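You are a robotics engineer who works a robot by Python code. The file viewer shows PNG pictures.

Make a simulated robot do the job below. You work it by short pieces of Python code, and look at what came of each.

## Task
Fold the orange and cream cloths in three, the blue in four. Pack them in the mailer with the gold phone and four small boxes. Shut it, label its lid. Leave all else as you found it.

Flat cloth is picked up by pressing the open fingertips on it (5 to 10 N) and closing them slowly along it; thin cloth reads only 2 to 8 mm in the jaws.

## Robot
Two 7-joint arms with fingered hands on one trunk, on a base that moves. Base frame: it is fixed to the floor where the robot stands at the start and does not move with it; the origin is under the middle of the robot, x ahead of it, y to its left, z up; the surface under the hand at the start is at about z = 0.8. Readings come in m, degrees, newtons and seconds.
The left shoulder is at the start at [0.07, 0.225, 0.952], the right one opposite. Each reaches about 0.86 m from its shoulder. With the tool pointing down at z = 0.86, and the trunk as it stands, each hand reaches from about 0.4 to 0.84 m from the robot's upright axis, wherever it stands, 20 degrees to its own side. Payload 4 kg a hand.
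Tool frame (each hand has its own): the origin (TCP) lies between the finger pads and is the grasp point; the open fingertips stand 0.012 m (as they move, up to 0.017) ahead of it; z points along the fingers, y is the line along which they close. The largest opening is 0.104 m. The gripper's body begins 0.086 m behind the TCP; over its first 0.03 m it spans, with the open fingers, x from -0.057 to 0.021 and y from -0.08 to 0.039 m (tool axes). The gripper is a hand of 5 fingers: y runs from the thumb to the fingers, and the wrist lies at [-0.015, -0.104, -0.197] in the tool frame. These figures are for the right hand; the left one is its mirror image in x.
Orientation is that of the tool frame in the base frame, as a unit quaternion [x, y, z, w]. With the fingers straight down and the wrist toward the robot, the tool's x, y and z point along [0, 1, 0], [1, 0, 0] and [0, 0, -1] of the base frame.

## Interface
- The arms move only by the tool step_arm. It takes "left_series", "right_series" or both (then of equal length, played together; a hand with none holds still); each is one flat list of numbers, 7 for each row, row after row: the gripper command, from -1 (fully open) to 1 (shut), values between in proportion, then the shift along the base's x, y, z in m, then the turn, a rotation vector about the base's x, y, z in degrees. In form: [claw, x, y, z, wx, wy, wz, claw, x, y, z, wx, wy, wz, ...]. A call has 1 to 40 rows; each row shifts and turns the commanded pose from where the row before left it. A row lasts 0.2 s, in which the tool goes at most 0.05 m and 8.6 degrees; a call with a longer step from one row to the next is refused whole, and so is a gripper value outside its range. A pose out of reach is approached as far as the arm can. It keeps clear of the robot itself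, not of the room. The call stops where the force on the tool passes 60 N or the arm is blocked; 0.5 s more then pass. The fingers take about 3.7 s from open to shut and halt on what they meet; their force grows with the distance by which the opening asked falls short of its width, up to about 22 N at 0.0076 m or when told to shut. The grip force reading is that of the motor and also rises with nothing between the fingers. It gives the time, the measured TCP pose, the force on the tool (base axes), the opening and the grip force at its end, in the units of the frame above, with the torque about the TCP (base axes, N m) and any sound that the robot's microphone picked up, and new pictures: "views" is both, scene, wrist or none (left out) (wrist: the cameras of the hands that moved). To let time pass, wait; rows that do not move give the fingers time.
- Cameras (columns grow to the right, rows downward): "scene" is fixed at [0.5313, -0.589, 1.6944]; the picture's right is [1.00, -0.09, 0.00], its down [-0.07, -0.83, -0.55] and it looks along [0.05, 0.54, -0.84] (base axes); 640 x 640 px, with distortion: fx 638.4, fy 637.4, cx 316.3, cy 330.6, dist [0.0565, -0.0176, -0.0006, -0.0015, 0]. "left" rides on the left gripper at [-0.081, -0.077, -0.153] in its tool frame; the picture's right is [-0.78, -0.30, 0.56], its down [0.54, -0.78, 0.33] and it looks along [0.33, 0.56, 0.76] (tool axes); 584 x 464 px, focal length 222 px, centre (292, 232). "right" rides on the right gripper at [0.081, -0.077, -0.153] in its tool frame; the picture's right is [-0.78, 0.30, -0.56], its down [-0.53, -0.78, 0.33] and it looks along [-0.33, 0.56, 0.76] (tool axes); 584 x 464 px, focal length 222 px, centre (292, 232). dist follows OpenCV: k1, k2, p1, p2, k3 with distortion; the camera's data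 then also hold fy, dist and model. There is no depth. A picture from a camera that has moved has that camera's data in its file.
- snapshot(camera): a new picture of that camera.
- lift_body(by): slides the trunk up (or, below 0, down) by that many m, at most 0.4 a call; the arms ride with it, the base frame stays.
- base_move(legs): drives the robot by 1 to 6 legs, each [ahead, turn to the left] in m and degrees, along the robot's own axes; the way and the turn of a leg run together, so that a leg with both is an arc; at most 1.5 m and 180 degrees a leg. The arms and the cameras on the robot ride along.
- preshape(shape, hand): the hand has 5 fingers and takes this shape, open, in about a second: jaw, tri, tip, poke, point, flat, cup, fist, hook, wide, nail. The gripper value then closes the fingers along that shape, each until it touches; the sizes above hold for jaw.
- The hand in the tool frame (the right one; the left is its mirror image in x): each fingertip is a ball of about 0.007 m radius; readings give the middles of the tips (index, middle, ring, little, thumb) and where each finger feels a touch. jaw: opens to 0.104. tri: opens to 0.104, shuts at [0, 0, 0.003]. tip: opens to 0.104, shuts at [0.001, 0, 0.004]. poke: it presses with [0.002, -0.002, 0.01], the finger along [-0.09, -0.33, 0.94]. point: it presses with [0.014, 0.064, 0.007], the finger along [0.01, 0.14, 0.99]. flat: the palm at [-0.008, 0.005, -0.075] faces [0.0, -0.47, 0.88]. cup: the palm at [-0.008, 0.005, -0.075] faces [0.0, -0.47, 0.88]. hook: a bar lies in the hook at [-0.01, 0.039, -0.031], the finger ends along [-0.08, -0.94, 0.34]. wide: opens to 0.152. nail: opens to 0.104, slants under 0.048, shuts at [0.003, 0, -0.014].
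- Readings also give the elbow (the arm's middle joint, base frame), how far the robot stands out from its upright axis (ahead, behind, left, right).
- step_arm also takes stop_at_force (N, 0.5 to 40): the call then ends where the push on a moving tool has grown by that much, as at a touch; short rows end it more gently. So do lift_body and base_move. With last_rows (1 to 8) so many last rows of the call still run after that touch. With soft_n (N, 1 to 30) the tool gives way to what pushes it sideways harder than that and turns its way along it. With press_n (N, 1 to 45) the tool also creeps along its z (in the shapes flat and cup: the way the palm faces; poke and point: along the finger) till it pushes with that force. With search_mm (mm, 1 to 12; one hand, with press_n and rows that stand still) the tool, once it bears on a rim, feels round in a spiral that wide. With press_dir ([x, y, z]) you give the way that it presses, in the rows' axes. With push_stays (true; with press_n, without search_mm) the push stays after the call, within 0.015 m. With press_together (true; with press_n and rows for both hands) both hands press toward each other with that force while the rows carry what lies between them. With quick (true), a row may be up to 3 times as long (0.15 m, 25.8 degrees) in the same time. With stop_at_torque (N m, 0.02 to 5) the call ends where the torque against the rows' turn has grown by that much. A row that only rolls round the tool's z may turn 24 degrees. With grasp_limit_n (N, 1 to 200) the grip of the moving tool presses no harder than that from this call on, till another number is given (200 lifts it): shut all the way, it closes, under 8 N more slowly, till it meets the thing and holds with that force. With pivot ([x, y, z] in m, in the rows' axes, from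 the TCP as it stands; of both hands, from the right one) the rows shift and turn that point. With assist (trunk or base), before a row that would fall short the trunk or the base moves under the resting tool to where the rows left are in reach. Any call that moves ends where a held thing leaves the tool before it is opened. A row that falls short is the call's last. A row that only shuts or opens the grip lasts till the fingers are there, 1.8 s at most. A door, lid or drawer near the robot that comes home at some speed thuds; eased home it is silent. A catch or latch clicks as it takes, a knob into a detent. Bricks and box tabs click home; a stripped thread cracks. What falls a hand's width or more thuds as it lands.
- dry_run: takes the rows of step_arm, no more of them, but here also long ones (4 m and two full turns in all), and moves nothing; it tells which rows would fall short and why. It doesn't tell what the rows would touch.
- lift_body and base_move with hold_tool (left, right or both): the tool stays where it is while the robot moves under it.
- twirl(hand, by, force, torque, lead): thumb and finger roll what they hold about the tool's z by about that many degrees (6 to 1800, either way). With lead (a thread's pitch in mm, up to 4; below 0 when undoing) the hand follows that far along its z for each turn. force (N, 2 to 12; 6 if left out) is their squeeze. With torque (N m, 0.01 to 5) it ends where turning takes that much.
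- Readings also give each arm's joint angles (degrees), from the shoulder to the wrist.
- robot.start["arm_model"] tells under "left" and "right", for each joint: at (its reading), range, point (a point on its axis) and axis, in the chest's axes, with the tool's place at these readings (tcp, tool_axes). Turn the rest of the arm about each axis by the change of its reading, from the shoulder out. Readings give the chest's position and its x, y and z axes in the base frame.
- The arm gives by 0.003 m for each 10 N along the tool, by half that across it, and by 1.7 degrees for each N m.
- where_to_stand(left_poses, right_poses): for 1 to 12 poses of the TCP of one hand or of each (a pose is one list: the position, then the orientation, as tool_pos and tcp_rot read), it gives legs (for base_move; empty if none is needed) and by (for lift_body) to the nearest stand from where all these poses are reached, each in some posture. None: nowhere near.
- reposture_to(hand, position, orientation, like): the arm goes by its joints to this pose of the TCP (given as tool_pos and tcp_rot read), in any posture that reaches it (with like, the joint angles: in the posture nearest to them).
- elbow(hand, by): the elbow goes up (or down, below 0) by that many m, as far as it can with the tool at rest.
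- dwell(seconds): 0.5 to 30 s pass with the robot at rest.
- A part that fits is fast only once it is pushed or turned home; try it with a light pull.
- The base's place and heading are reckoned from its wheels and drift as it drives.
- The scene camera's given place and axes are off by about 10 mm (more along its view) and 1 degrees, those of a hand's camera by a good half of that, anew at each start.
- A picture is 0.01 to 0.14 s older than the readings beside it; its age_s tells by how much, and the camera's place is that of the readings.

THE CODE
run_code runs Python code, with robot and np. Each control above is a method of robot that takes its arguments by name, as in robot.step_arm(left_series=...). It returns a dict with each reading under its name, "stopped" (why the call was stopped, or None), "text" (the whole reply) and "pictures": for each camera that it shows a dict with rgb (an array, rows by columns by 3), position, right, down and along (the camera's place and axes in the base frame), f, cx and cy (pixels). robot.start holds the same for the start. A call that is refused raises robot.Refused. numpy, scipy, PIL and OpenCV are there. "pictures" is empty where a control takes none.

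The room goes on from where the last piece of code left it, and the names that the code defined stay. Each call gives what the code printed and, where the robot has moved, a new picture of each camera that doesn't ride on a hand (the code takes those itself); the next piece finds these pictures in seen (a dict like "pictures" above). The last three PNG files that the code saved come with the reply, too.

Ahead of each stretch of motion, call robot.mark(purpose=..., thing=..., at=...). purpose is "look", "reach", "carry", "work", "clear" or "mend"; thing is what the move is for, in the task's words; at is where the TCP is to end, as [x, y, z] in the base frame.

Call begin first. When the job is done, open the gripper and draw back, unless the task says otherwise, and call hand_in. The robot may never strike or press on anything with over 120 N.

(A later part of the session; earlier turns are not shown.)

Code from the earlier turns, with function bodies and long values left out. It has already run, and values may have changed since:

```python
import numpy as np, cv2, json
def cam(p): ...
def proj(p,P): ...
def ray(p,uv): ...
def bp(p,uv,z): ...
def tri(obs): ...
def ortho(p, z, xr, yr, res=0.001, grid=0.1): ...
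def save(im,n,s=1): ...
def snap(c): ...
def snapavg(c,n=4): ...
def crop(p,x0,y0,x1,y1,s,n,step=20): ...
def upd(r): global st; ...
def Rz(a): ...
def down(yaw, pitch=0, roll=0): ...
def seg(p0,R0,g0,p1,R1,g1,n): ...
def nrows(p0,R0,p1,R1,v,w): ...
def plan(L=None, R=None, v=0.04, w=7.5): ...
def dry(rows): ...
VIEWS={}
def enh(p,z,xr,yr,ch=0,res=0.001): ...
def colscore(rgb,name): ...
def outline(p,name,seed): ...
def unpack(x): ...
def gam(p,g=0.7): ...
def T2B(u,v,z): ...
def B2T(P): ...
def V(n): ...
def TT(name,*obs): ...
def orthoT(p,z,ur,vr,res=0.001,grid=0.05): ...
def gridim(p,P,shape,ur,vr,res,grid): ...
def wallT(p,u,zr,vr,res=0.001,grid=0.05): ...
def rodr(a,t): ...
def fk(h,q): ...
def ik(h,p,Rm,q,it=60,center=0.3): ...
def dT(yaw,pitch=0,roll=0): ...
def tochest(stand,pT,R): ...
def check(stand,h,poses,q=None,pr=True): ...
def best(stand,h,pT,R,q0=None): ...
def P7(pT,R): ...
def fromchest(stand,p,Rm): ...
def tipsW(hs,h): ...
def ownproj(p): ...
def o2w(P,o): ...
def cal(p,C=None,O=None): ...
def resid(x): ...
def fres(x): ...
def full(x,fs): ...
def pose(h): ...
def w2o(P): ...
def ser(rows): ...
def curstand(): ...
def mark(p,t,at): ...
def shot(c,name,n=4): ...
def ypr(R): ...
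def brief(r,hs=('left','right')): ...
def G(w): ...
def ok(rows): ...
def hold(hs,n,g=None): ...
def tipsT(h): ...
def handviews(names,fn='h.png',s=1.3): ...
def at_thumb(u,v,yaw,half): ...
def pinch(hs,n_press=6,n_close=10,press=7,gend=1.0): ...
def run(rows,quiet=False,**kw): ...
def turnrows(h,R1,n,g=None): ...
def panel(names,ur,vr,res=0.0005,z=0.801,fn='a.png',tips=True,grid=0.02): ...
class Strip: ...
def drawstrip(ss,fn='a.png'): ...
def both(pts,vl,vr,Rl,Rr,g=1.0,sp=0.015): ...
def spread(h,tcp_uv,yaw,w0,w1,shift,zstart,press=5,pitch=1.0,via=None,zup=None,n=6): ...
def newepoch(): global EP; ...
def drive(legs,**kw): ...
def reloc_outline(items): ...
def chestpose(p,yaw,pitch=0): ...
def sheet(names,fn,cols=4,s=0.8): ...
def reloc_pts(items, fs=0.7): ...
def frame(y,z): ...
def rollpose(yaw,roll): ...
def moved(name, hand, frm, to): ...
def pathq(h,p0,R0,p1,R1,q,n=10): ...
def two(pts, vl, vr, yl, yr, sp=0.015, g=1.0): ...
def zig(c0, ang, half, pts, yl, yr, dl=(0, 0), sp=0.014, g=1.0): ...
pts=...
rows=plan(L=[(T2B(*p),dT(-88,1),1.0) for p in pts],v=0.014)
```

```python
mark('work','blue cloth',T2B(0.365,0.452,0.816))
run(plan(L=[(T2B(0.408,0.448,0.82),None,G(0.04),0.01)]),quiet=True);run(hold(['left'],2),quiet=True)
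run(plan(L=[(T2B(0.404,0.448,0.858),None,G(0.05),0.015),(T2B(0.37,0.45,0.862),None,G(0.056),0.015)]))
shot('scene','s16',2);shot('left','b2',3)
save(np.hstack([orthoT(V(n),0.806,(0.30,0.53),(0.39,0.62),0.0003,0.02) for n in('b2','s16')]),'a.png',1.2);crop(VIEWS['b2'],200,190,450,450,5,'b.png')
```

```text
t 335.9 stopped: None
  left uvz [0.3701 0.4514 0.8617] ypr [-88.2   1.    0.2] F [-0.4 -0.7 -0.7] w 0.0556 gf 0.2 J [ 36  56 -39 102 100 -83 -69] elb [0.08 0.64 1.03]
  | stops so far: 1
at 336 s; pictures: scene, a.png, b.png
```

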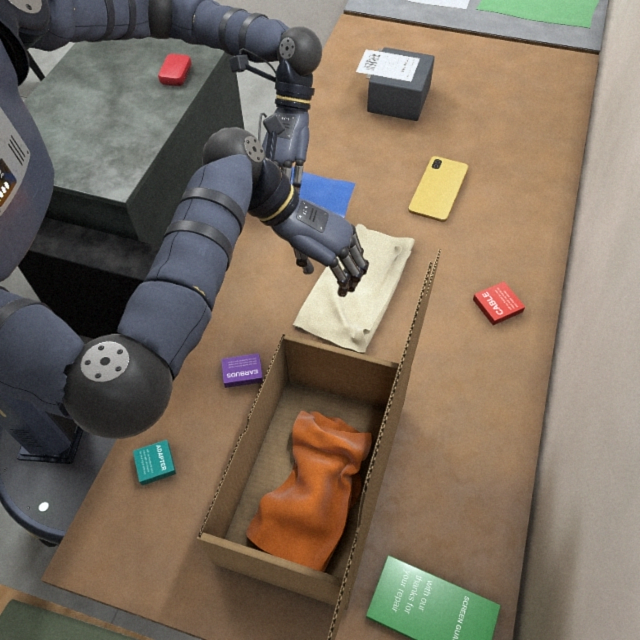

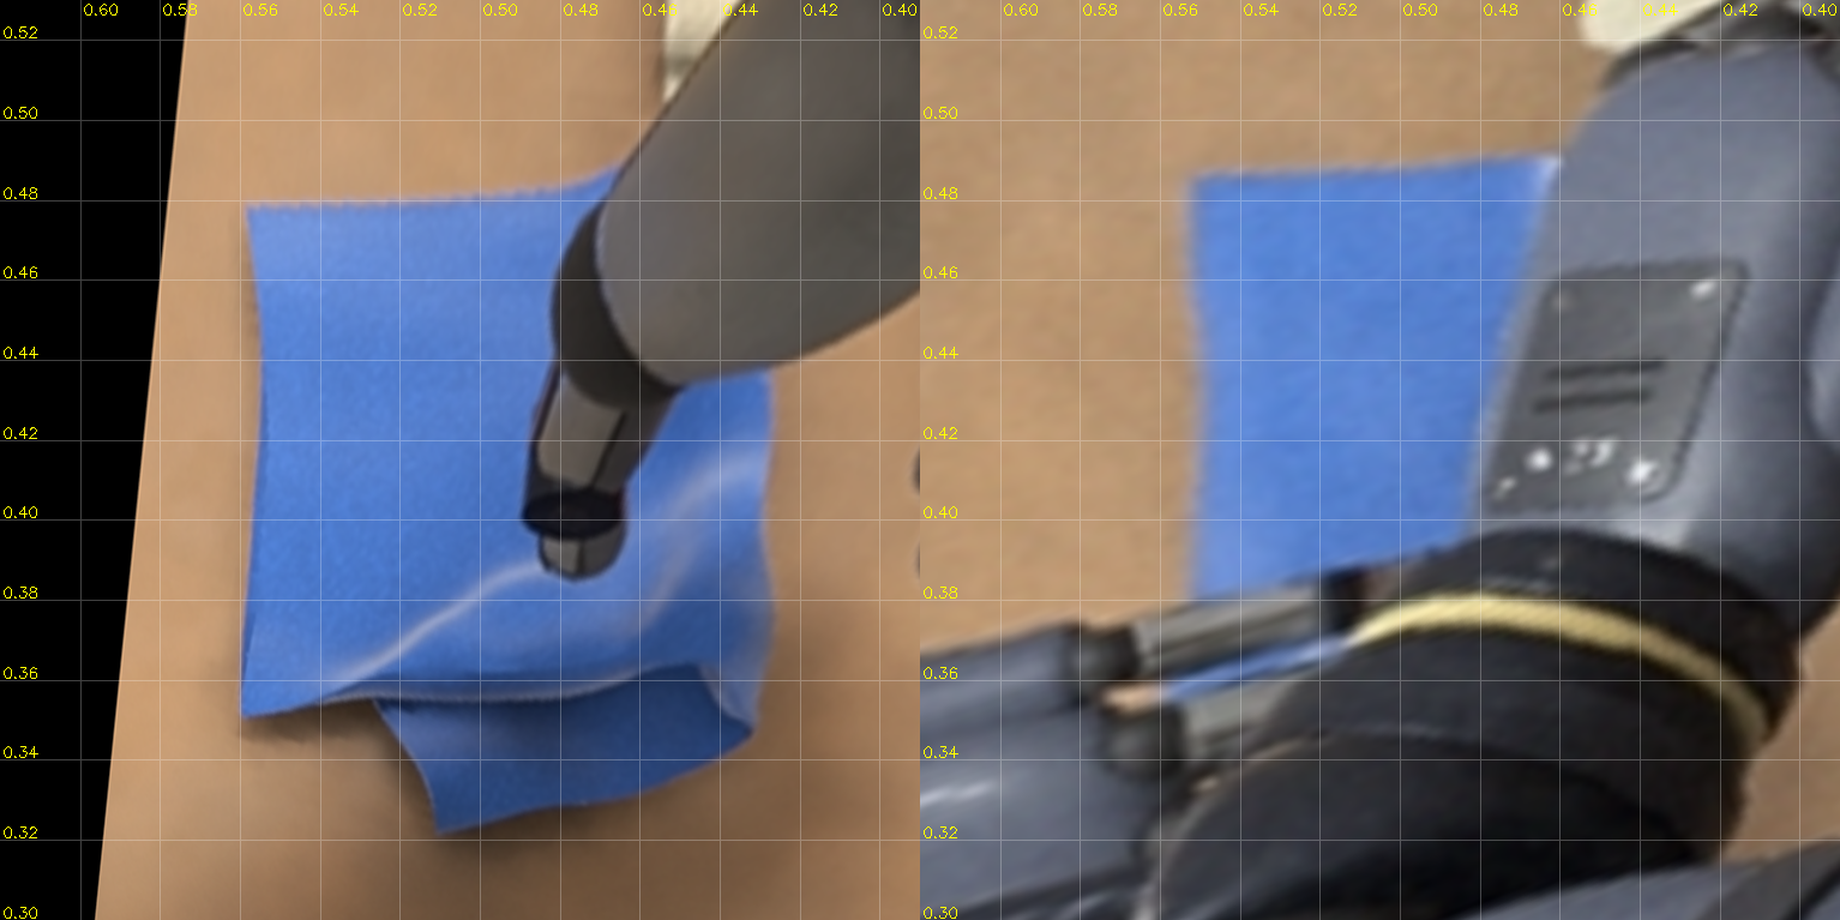

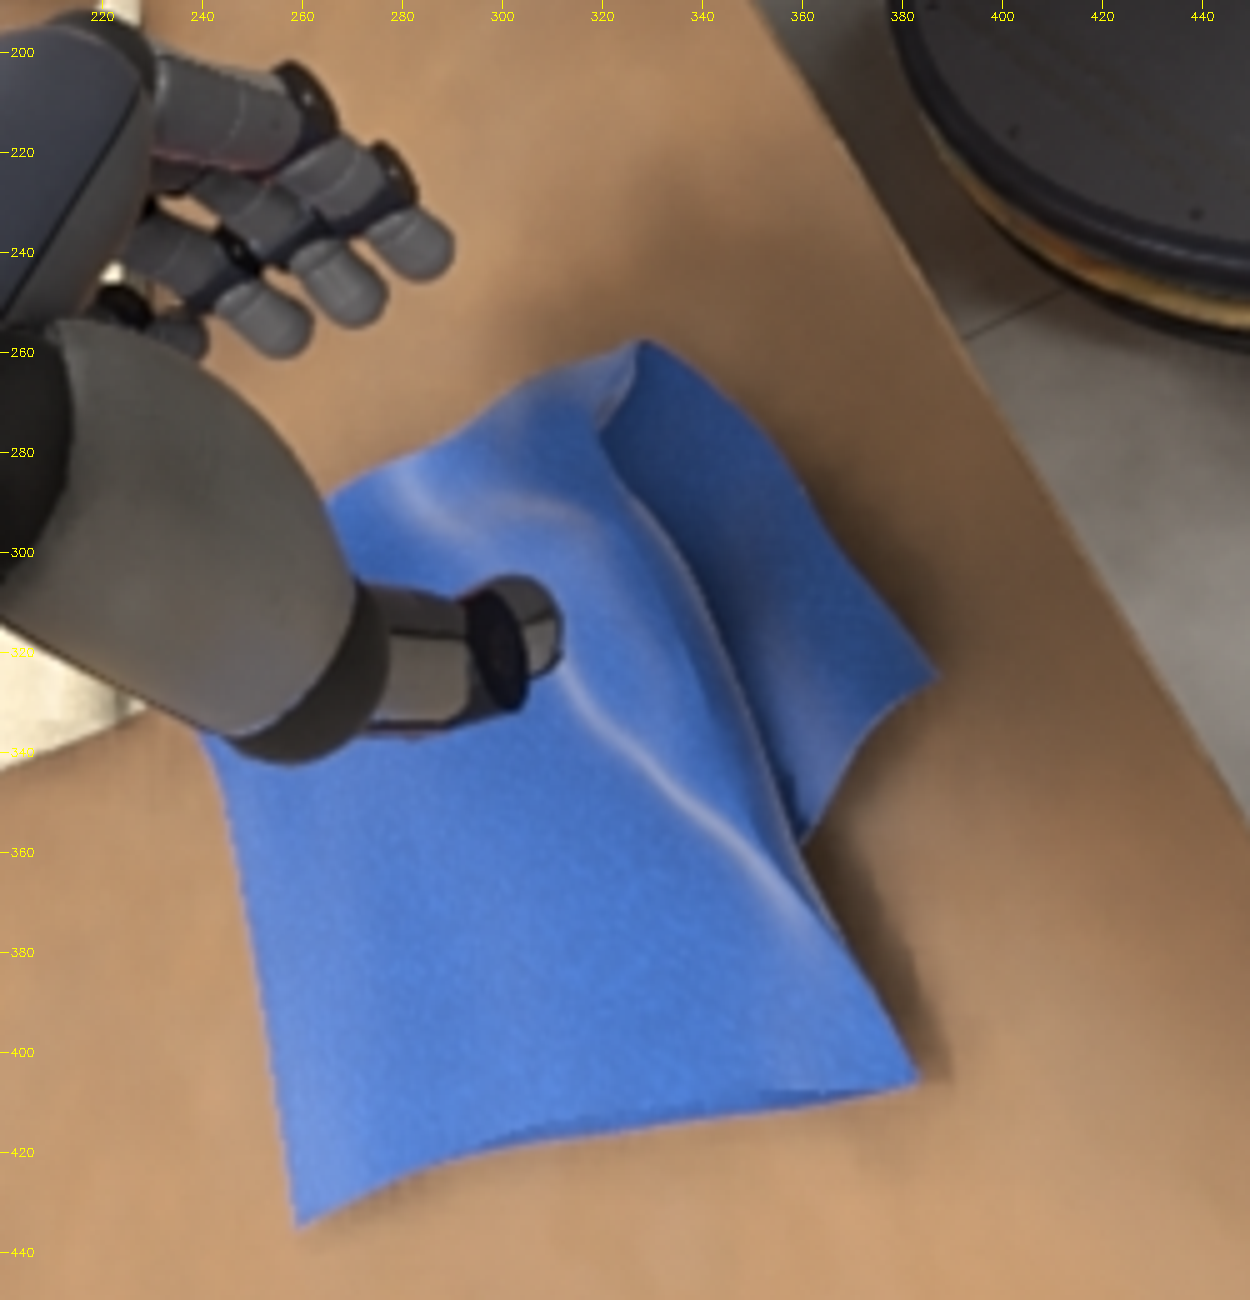

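```python
TT('botcorner',('b1',(433,308)),('b2',(387,325)))
TT('kink',('b1',(346.5,231.5)),('b2',(328,258)))
TT('gable',('b1',(342,253)),('b2',(319.5,276)))
TT('topcorner',('b1',(429,420.5)),('b2',(383,405)))
TT('farcorner',('b1',(264,446)),('b2',(259,434.5)))
TT('cross',('b1',(394,352)),('b2',(360,358)))
```

```text
botcorner [0.3209 0.5115 0.8116] [0.0001 0.0001]
kink [0.3485 0.4303 0.8016] [0.0002 0.0002]
gable [0.3554 0.4548 0.8236] [0.0018 0.0018]
topcorner [0.3552 0.5619 0.7965] [0.0016 0.0016]
farcorner [0.4921 0.5599 0.79  ] [0.0009 0.0009]
cross [0.3563 0.5263 0.8011] [0. 0.]
at 336 s; pictures: none, as the robot has not moved
```

```python
run(plan(L=[(T2B(0.364,0.4515,0.83),dT(-88,-6),G(0.044),0.015),(T2B(0.364,0.4515,0.8152),None,None,0.008)]))
print(tipsT('left'))
run(plan(L=[(T2B(0.364,0.459,0.8135),None,1.0,0.02)]),quiet=True);run(hold(['left'],2))
shot('left','b3',2)
run(plan(L=[(T2B(0.366,0.459,0.816),None,G(0.03),0.01)]),quiet=True);run(hold(['left'],2),quiet=True)
mark('clear','blue cloth',T2B(0.42,0.42,0.95))
run(plan(L=[(T2B(0.368,0.457,0.86),None,None,0.02),(T2B(0.42,0.44,0.95),dT(-50,1),G(0.035),0.03)]))
shot('scene','s17',2);shot('left','b4',3)
save(np.hstack([orthoT(V(n),0.806,(0.30,0.53),(0.39,0.62),0.0004,0.02) for n in('b3','b4','s17')]),'a.png',1.1);handviews(['b3','b4'],'b.png',1.6)
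```

```text
t 337.3 stopped: None
  left uvz [0.3642 0.4517 0.8153] ypr [-87.6  -5.9  -0.2] F [ 1.4 -0.6  0.7] w 0.0444 gf 0.1 J [ 35  55 -45 103  91 -80 -67] elb [0.08 0.64 1.02]
  | stops so far: 1
[[0.3596 0.4234 0.8081]
 [0.3762 0.4231 0.8084]
 [0.3925 0.4232 0.8123]
 [0.4087 0.4201 0.8235]
 [0.3629 0.4816 0.8153]]
t 339.3 stopped: None
  left uvz [0.3637 0.458  0.8141] ypr [-87.6  -5.9  -0.1] F [ 1.5 -0.5  1.1] w 0.0 gf 0.0 J [ 35  56 -45 102  91 -80 -68] elb [0.08 0.64 1.02]
  | left_mean force: [1.1, -1.09, 0.56]
  | left_touch: [-, [0.0072, 0.0034, 0.015], -, -, -]
  | right_mean force: [0.48, -0.54, 0.95]
  | stops so far: 1
t 344.1 stopped: None
  left uvz [0.4208 0.4405 0.9503] ypr [-50.1   1.2   0. ] F [-0.9 -0.1 -1.4] w 0.0336 gf 0.0 J [ 43  58 -36 112  87 -73 -23] elb [0.09 0.65 1.05]
  | stops so far: 1
at 344 s; pictures: scene, a.png, b.png
```

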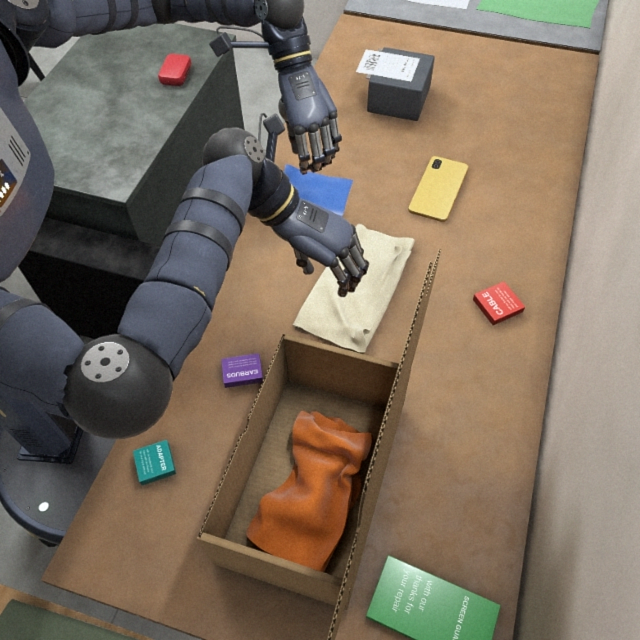

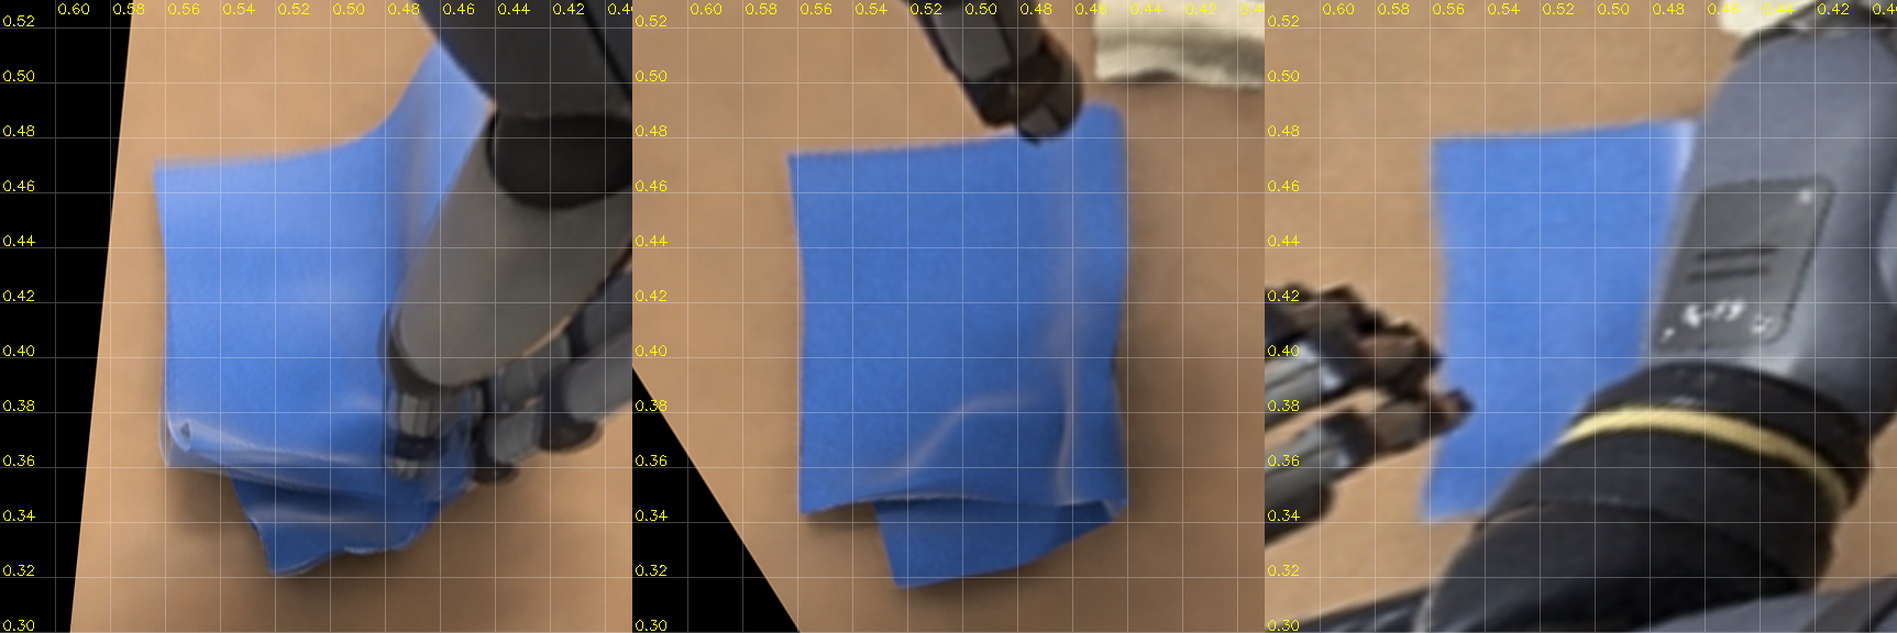

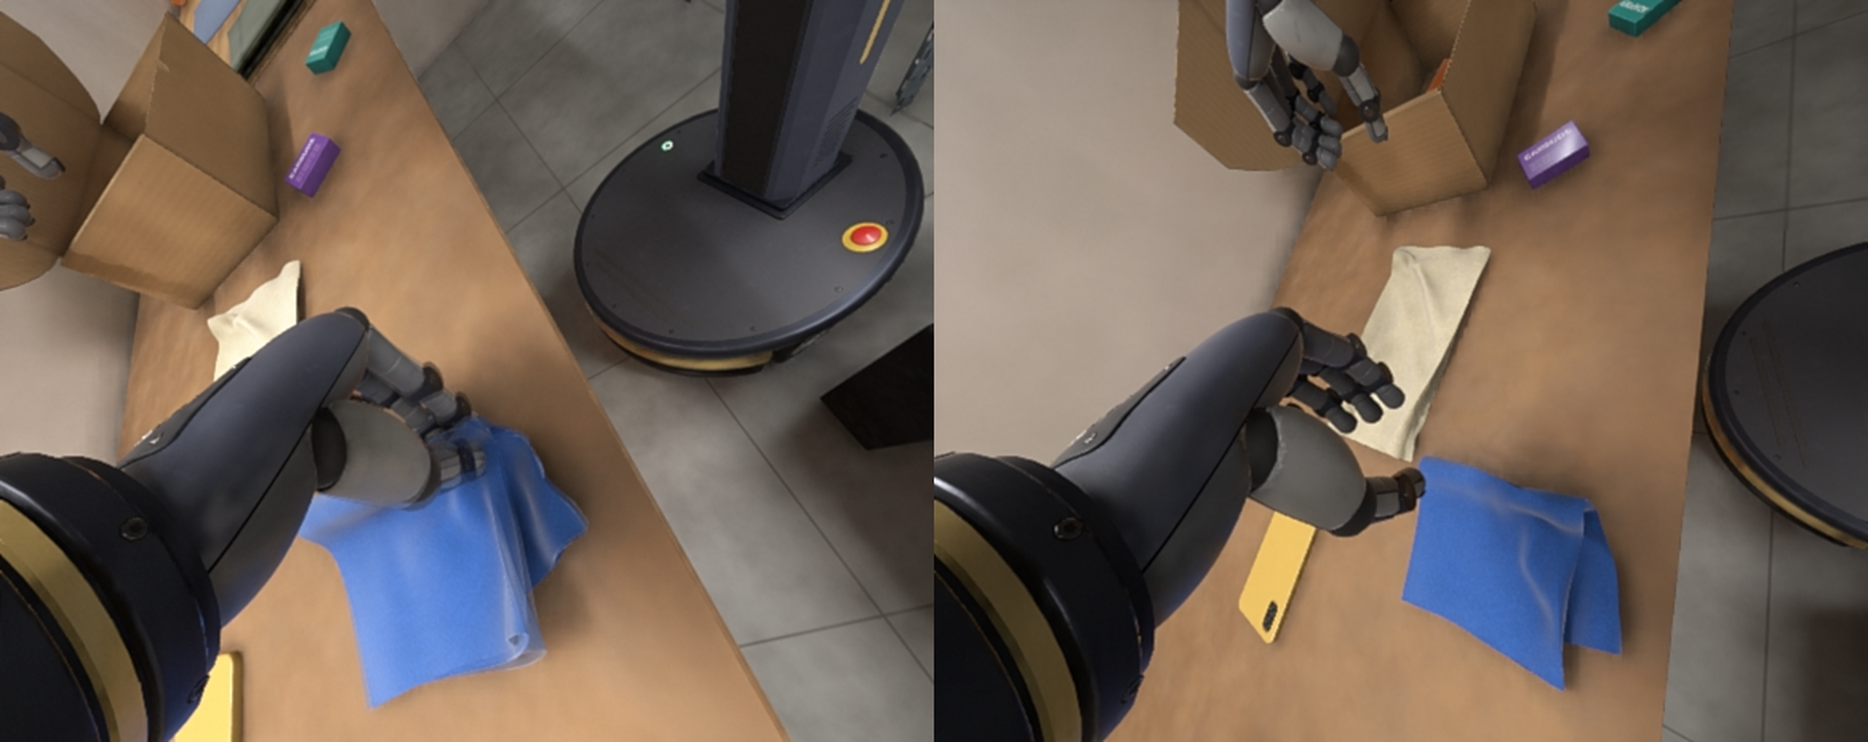

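```python
mark('mend','orange cloth',T2B(0.55,-0.10,0.97))
r=drive([[0.0,-25]])
shot('scene','s18',3);shot('left','o0',3);shot('right','o0r',3);handviews(['o0','o0r'],'a.png',1.6);print(B2T(pose('left')[0]),B2T(pose('right')[0]))
```

```text
t 346.1 stopped: None
  | stops so far: 1
stand [  0.      0.118 -11.688   1.174]
[0.5161 0.2365 0.95  ] [ 0.5292 -0.0216  0.9703]
at 346 s; pictures: scene, a.png
```

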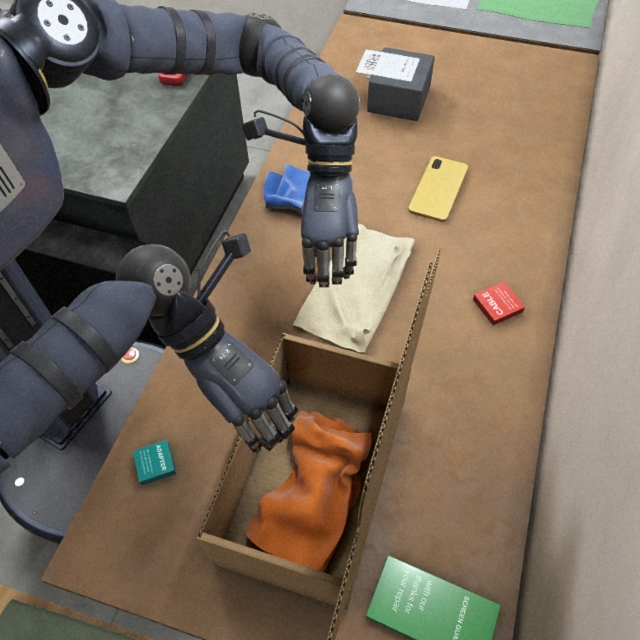

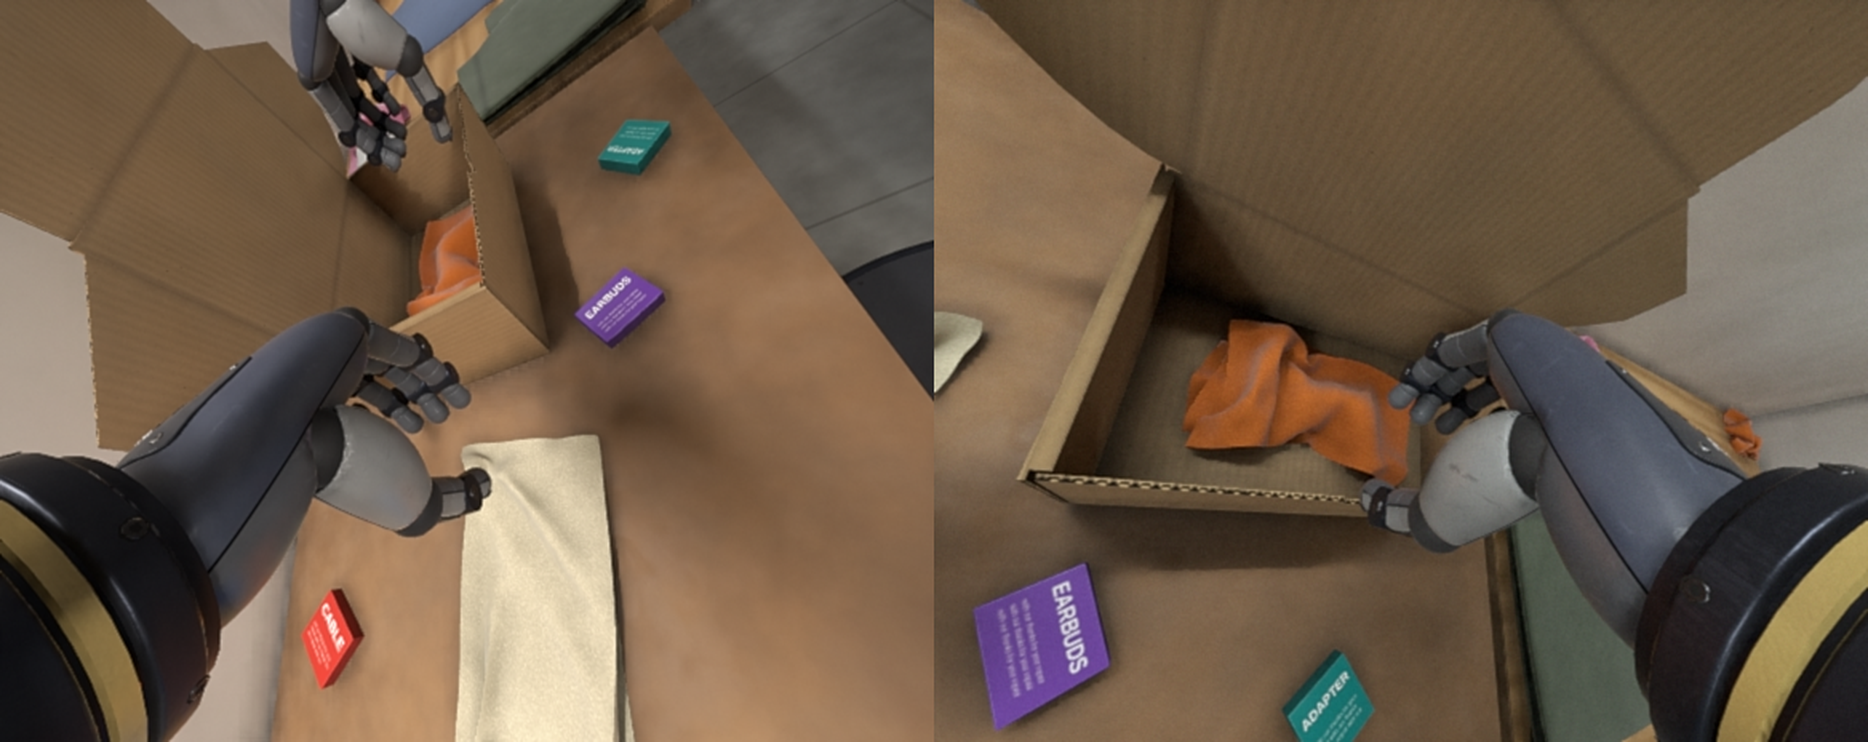

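```python
crop(VIEWS['s18'],245,150,345,230,10,'a.png')
g=dict(VIEWS['o0r']);g['rgb']=255*(np.clip(g['rgb'],0,255)/255)**0.7
crop(g,130,170,330,330,7,'b.png')
crop(VIEWS['o0r'],0,270,320,464,5,'c.png')
```

```text
Traceback (most recent call last):
  File "code137", line 3, in <module>
    crop(g,130,170,330,330,7,'b.png')
    ~~~~^^^^^^^^^^^^^^^^^^^^^^^^^^^^^
  File "code2", line 60, in crop
    im=np.array(Image.fromarray(p['rgb'][y0:y1,x0:x1]).resize(((x1-x0)*s,(y1-y0)*s),Image.BICUBIC))
                ~~~~~~~~~~~~~~~^^^^^^^^^^^^^^^^^^^^^^^
TypeError: Cannot handle this data type: (1, 1, 3), <f8
at 346 s; pictures: a.png
```

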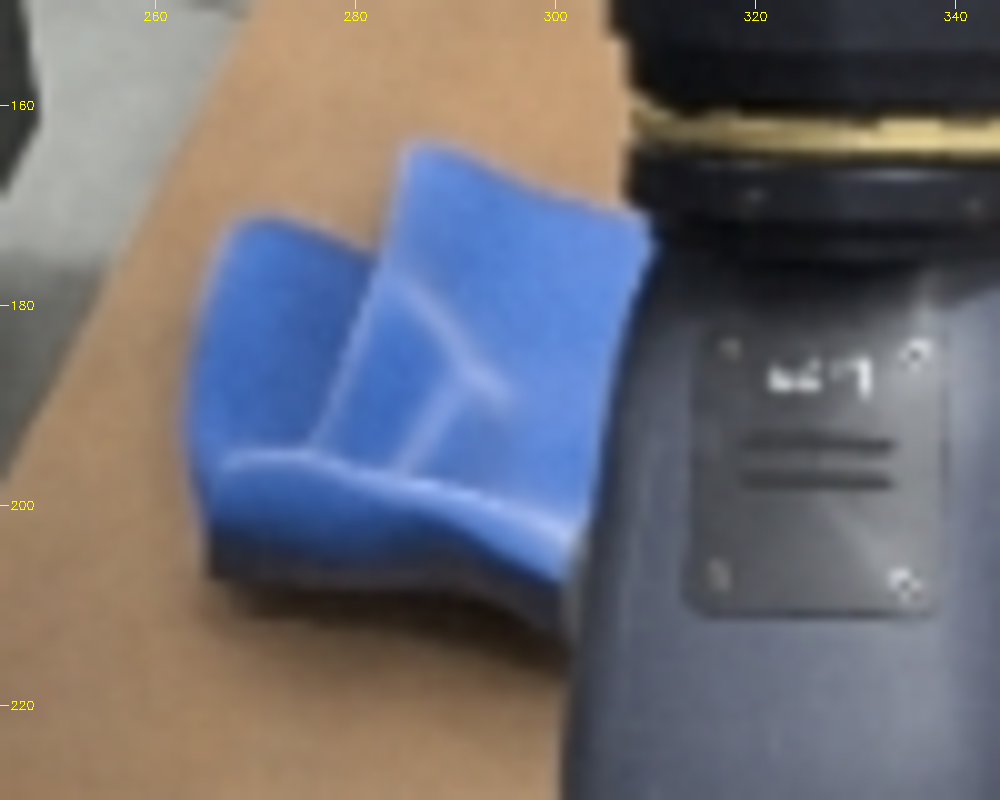

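```python
def cropg(p,x0,y0,x1,y1,s,fn,g=0.7):
    q=dict(p);q['rgb']=(255*(np.clip(p['rgb'],0,255)/255)**g).astype(np.uint8);crop(q,x0,y0,x1,y1,s,fn)
cropg(VIEWS['o0r'],130,170,330,330,7,'b.png')
crop(VIEWS['o0r'],0,270,320,464,5,'c.png')
crop(VIEWS['o0'],270,40,440,240,6,'a.png')
```

```text
at 346 s; pictures: b.png, c.png, a.png
```

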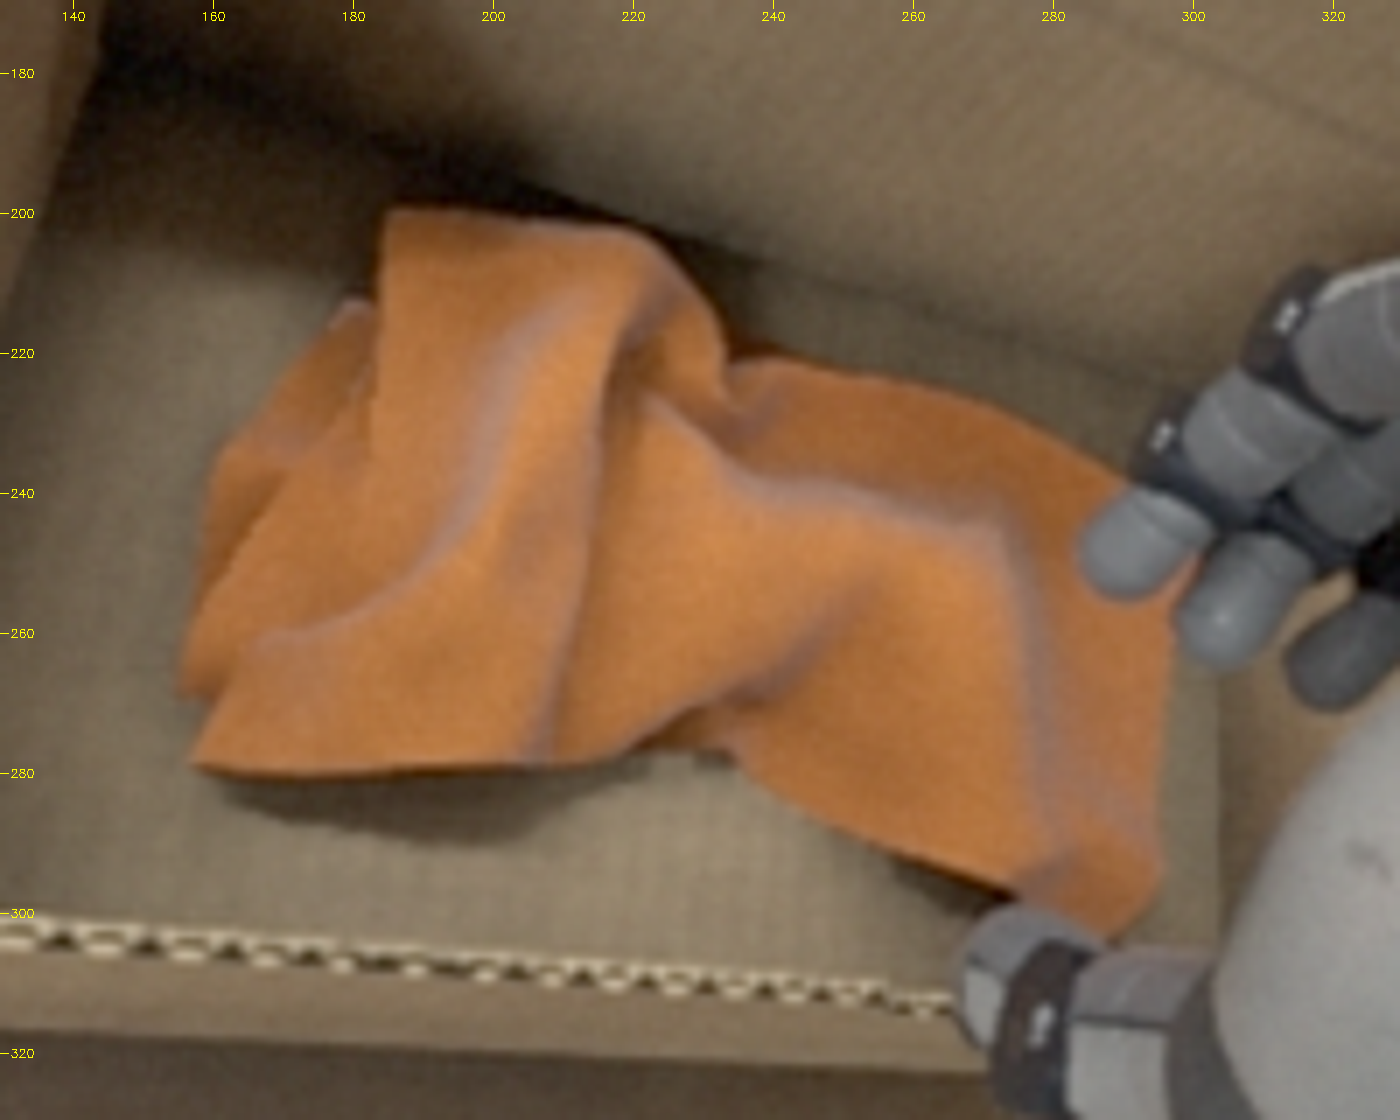

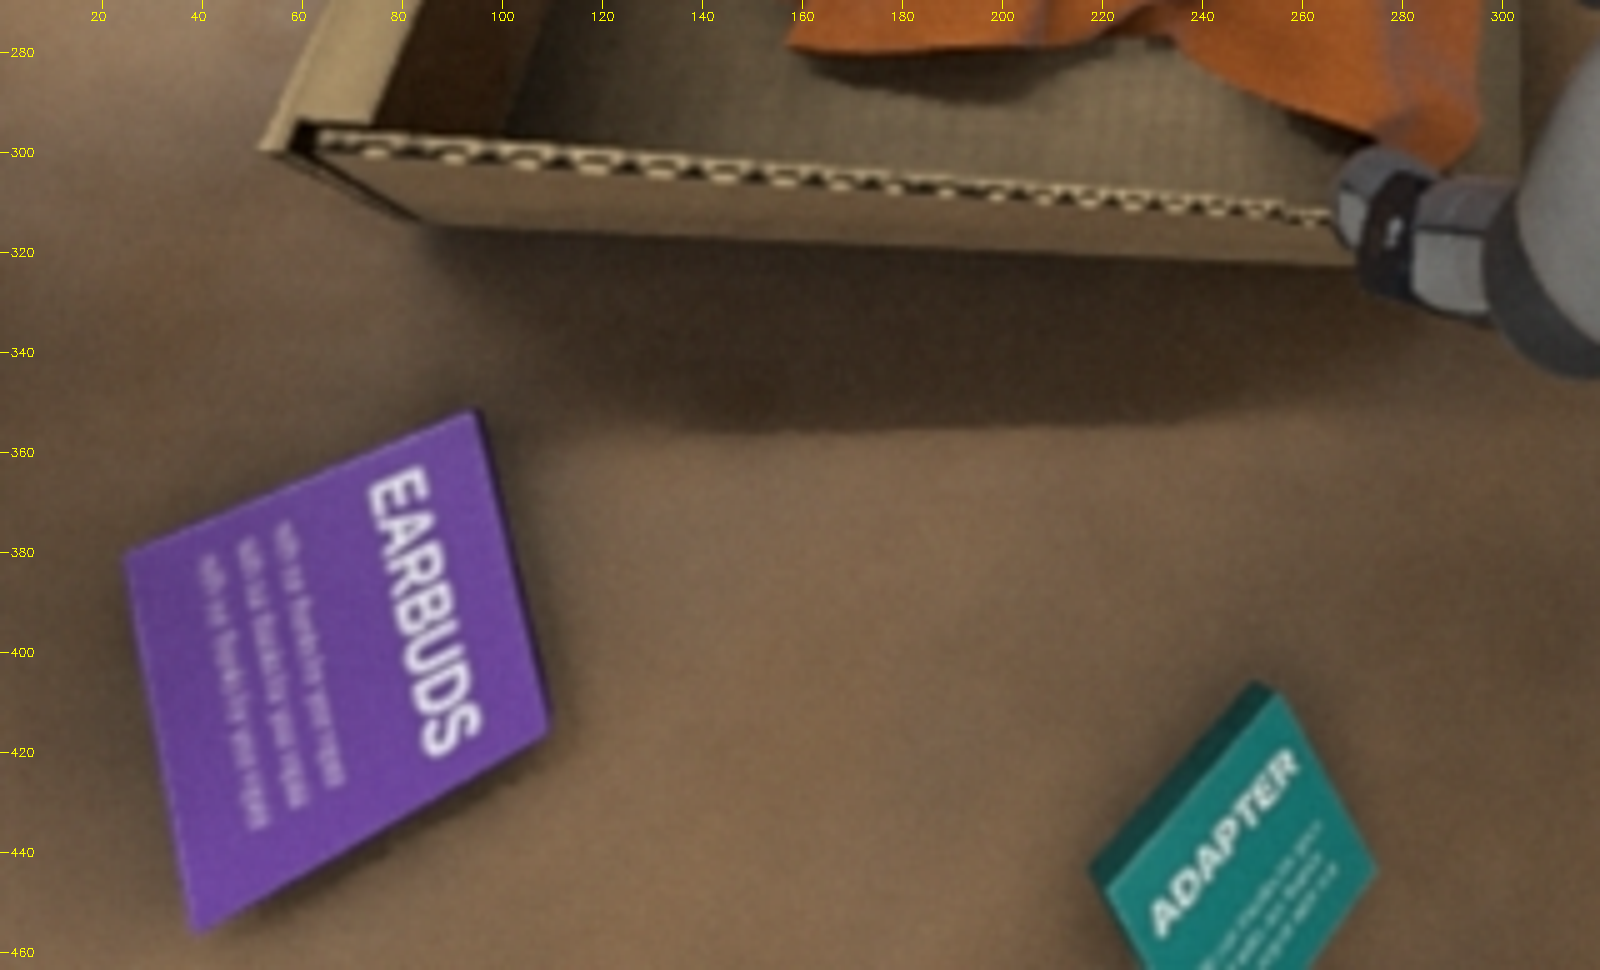

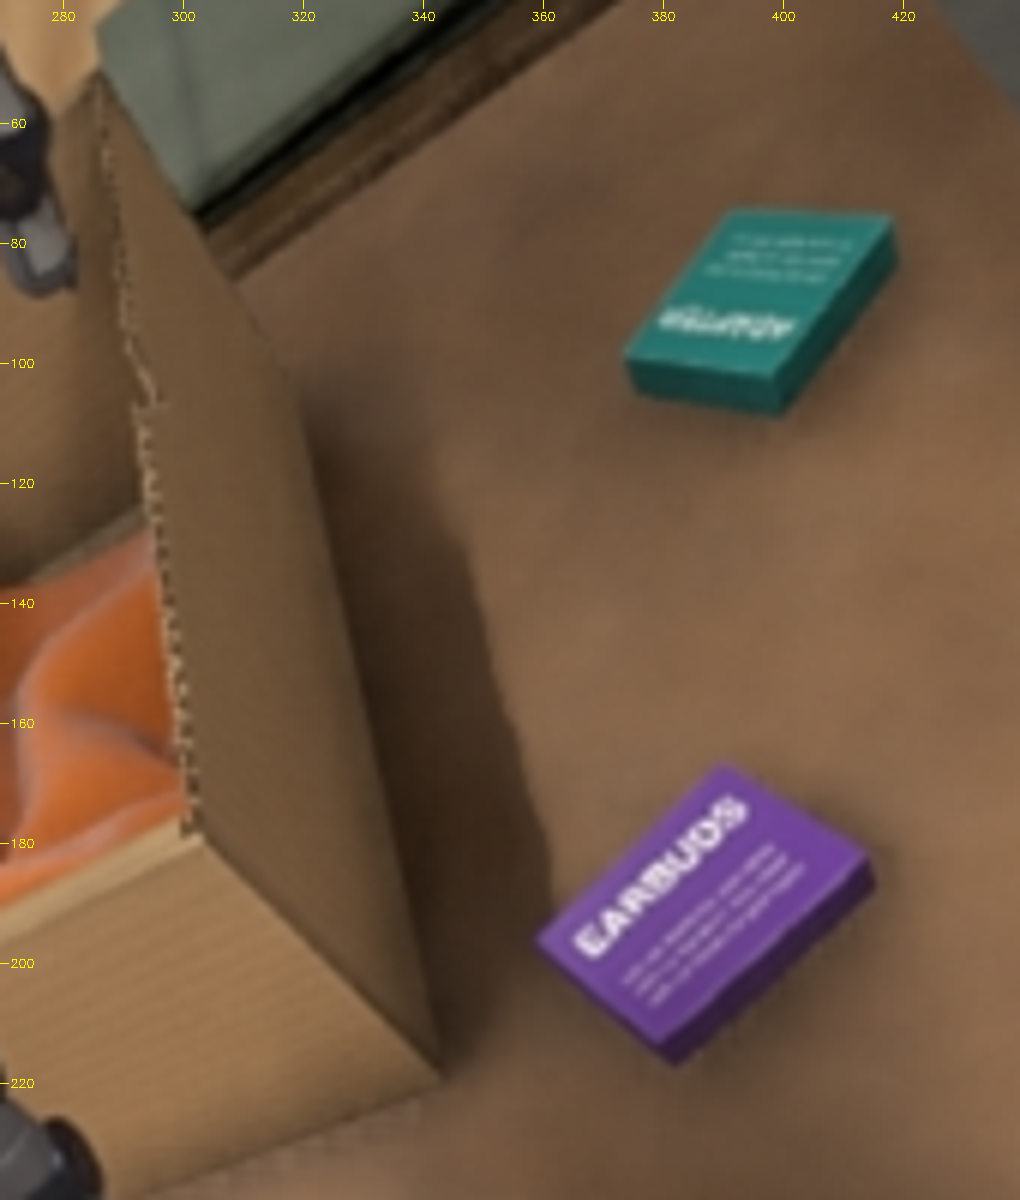

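```python
reloc_pts([('E1',None,[('s0',(262,377.5)),('o0r',(94,351.5)),('o0',(359,196))]),('E2',None,[('s0',(223,382.5)),('o0r',(109.5,416)),('o0',(390.5,166.5))]),
('E3',None,[('s0',(220.5,358.5)),('o0r',(38.5,456.5)),('o0',(414,182.5))]),('E4',None,[('s0',(258.3,353)),('o0r',(24,380.5)),('o0',(379.5,213))]),
('A1',None,[('s0',(166.5,439)),('o0r',(221,447.5)),('o0',(399,102))]),('A2',None,[('s0',(173.5,468.5)),('o0r',(255.5,408)),('o0',(373.5,98.5))]),
('A3',None,[('s0',(138.5,481)),('o0r',(275,444)),('o0',(391,74))]),('A4',None,[('s0',(132.5,450)),('o0',(418,75.5))]),
('mfl',None,[('s0',(283,333)),('o0r',(51.5,299.5)),('o0',(303.5,179.5))]),('mfr',None,[('s0',(196.5,537)),('o0',(286.5,51))])])
TT('oL',('s0',(300.5,410.5)),('o0r',(157,278.5)))
TT('oFarL',('s0',(371,432.5)),('o0r',(185,199.5)))
TT('oR',('s0',(246,535)),('o0r',(296,294)))
TT('oR2',('s0',(261,497)),('o0r',(262,291)))
crop(VIEWS['s0'],235,395,385,580,7,'a.png')
cropg(VIEWS['R18'],140,170,320,330,7,'b.png')
```

```text
odo [-0.0019  0.0096 -0.019 ] -> [-0.0028  0.0093 -0.0274] rms 0.28 max 0.64
  E1 [0.4681 0.0954 0.8142]
  E2 [0.4147 0.0682 0.8146]
  E3 [0.3947 0.1079 0.8141]
  E4 [0.4476 0.1348 0.8152]
  A1 [ 0.3714 -0.0431  0.8143]
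  A2 [ 0.4017 -0.0815  0.8159]
  A3 [ 0.3624 -0.1123  0.8155]
  A4 [ 0.3331 -0.0733  0.8152]
  mfl [0.5017 0.1184 0.9237]
  mfr [ 0.5017 -0.1798  0.923 ]
[  0.      0.117 -12.172   1.174]
oL [0.5443 0.0597 0.8148] [0.0002 0.0002]
oFarL [0.6548 0.0526 0.8248] [0.0003 0.0003]
oR [ 0.5408 -0.1377  0.8284] [0.0043 0.0043]
oR2 [ 0.5401 -0.0812  0.8198] [0.0049 0.0049]
at 346 s; pictures: a.png, b.png
```

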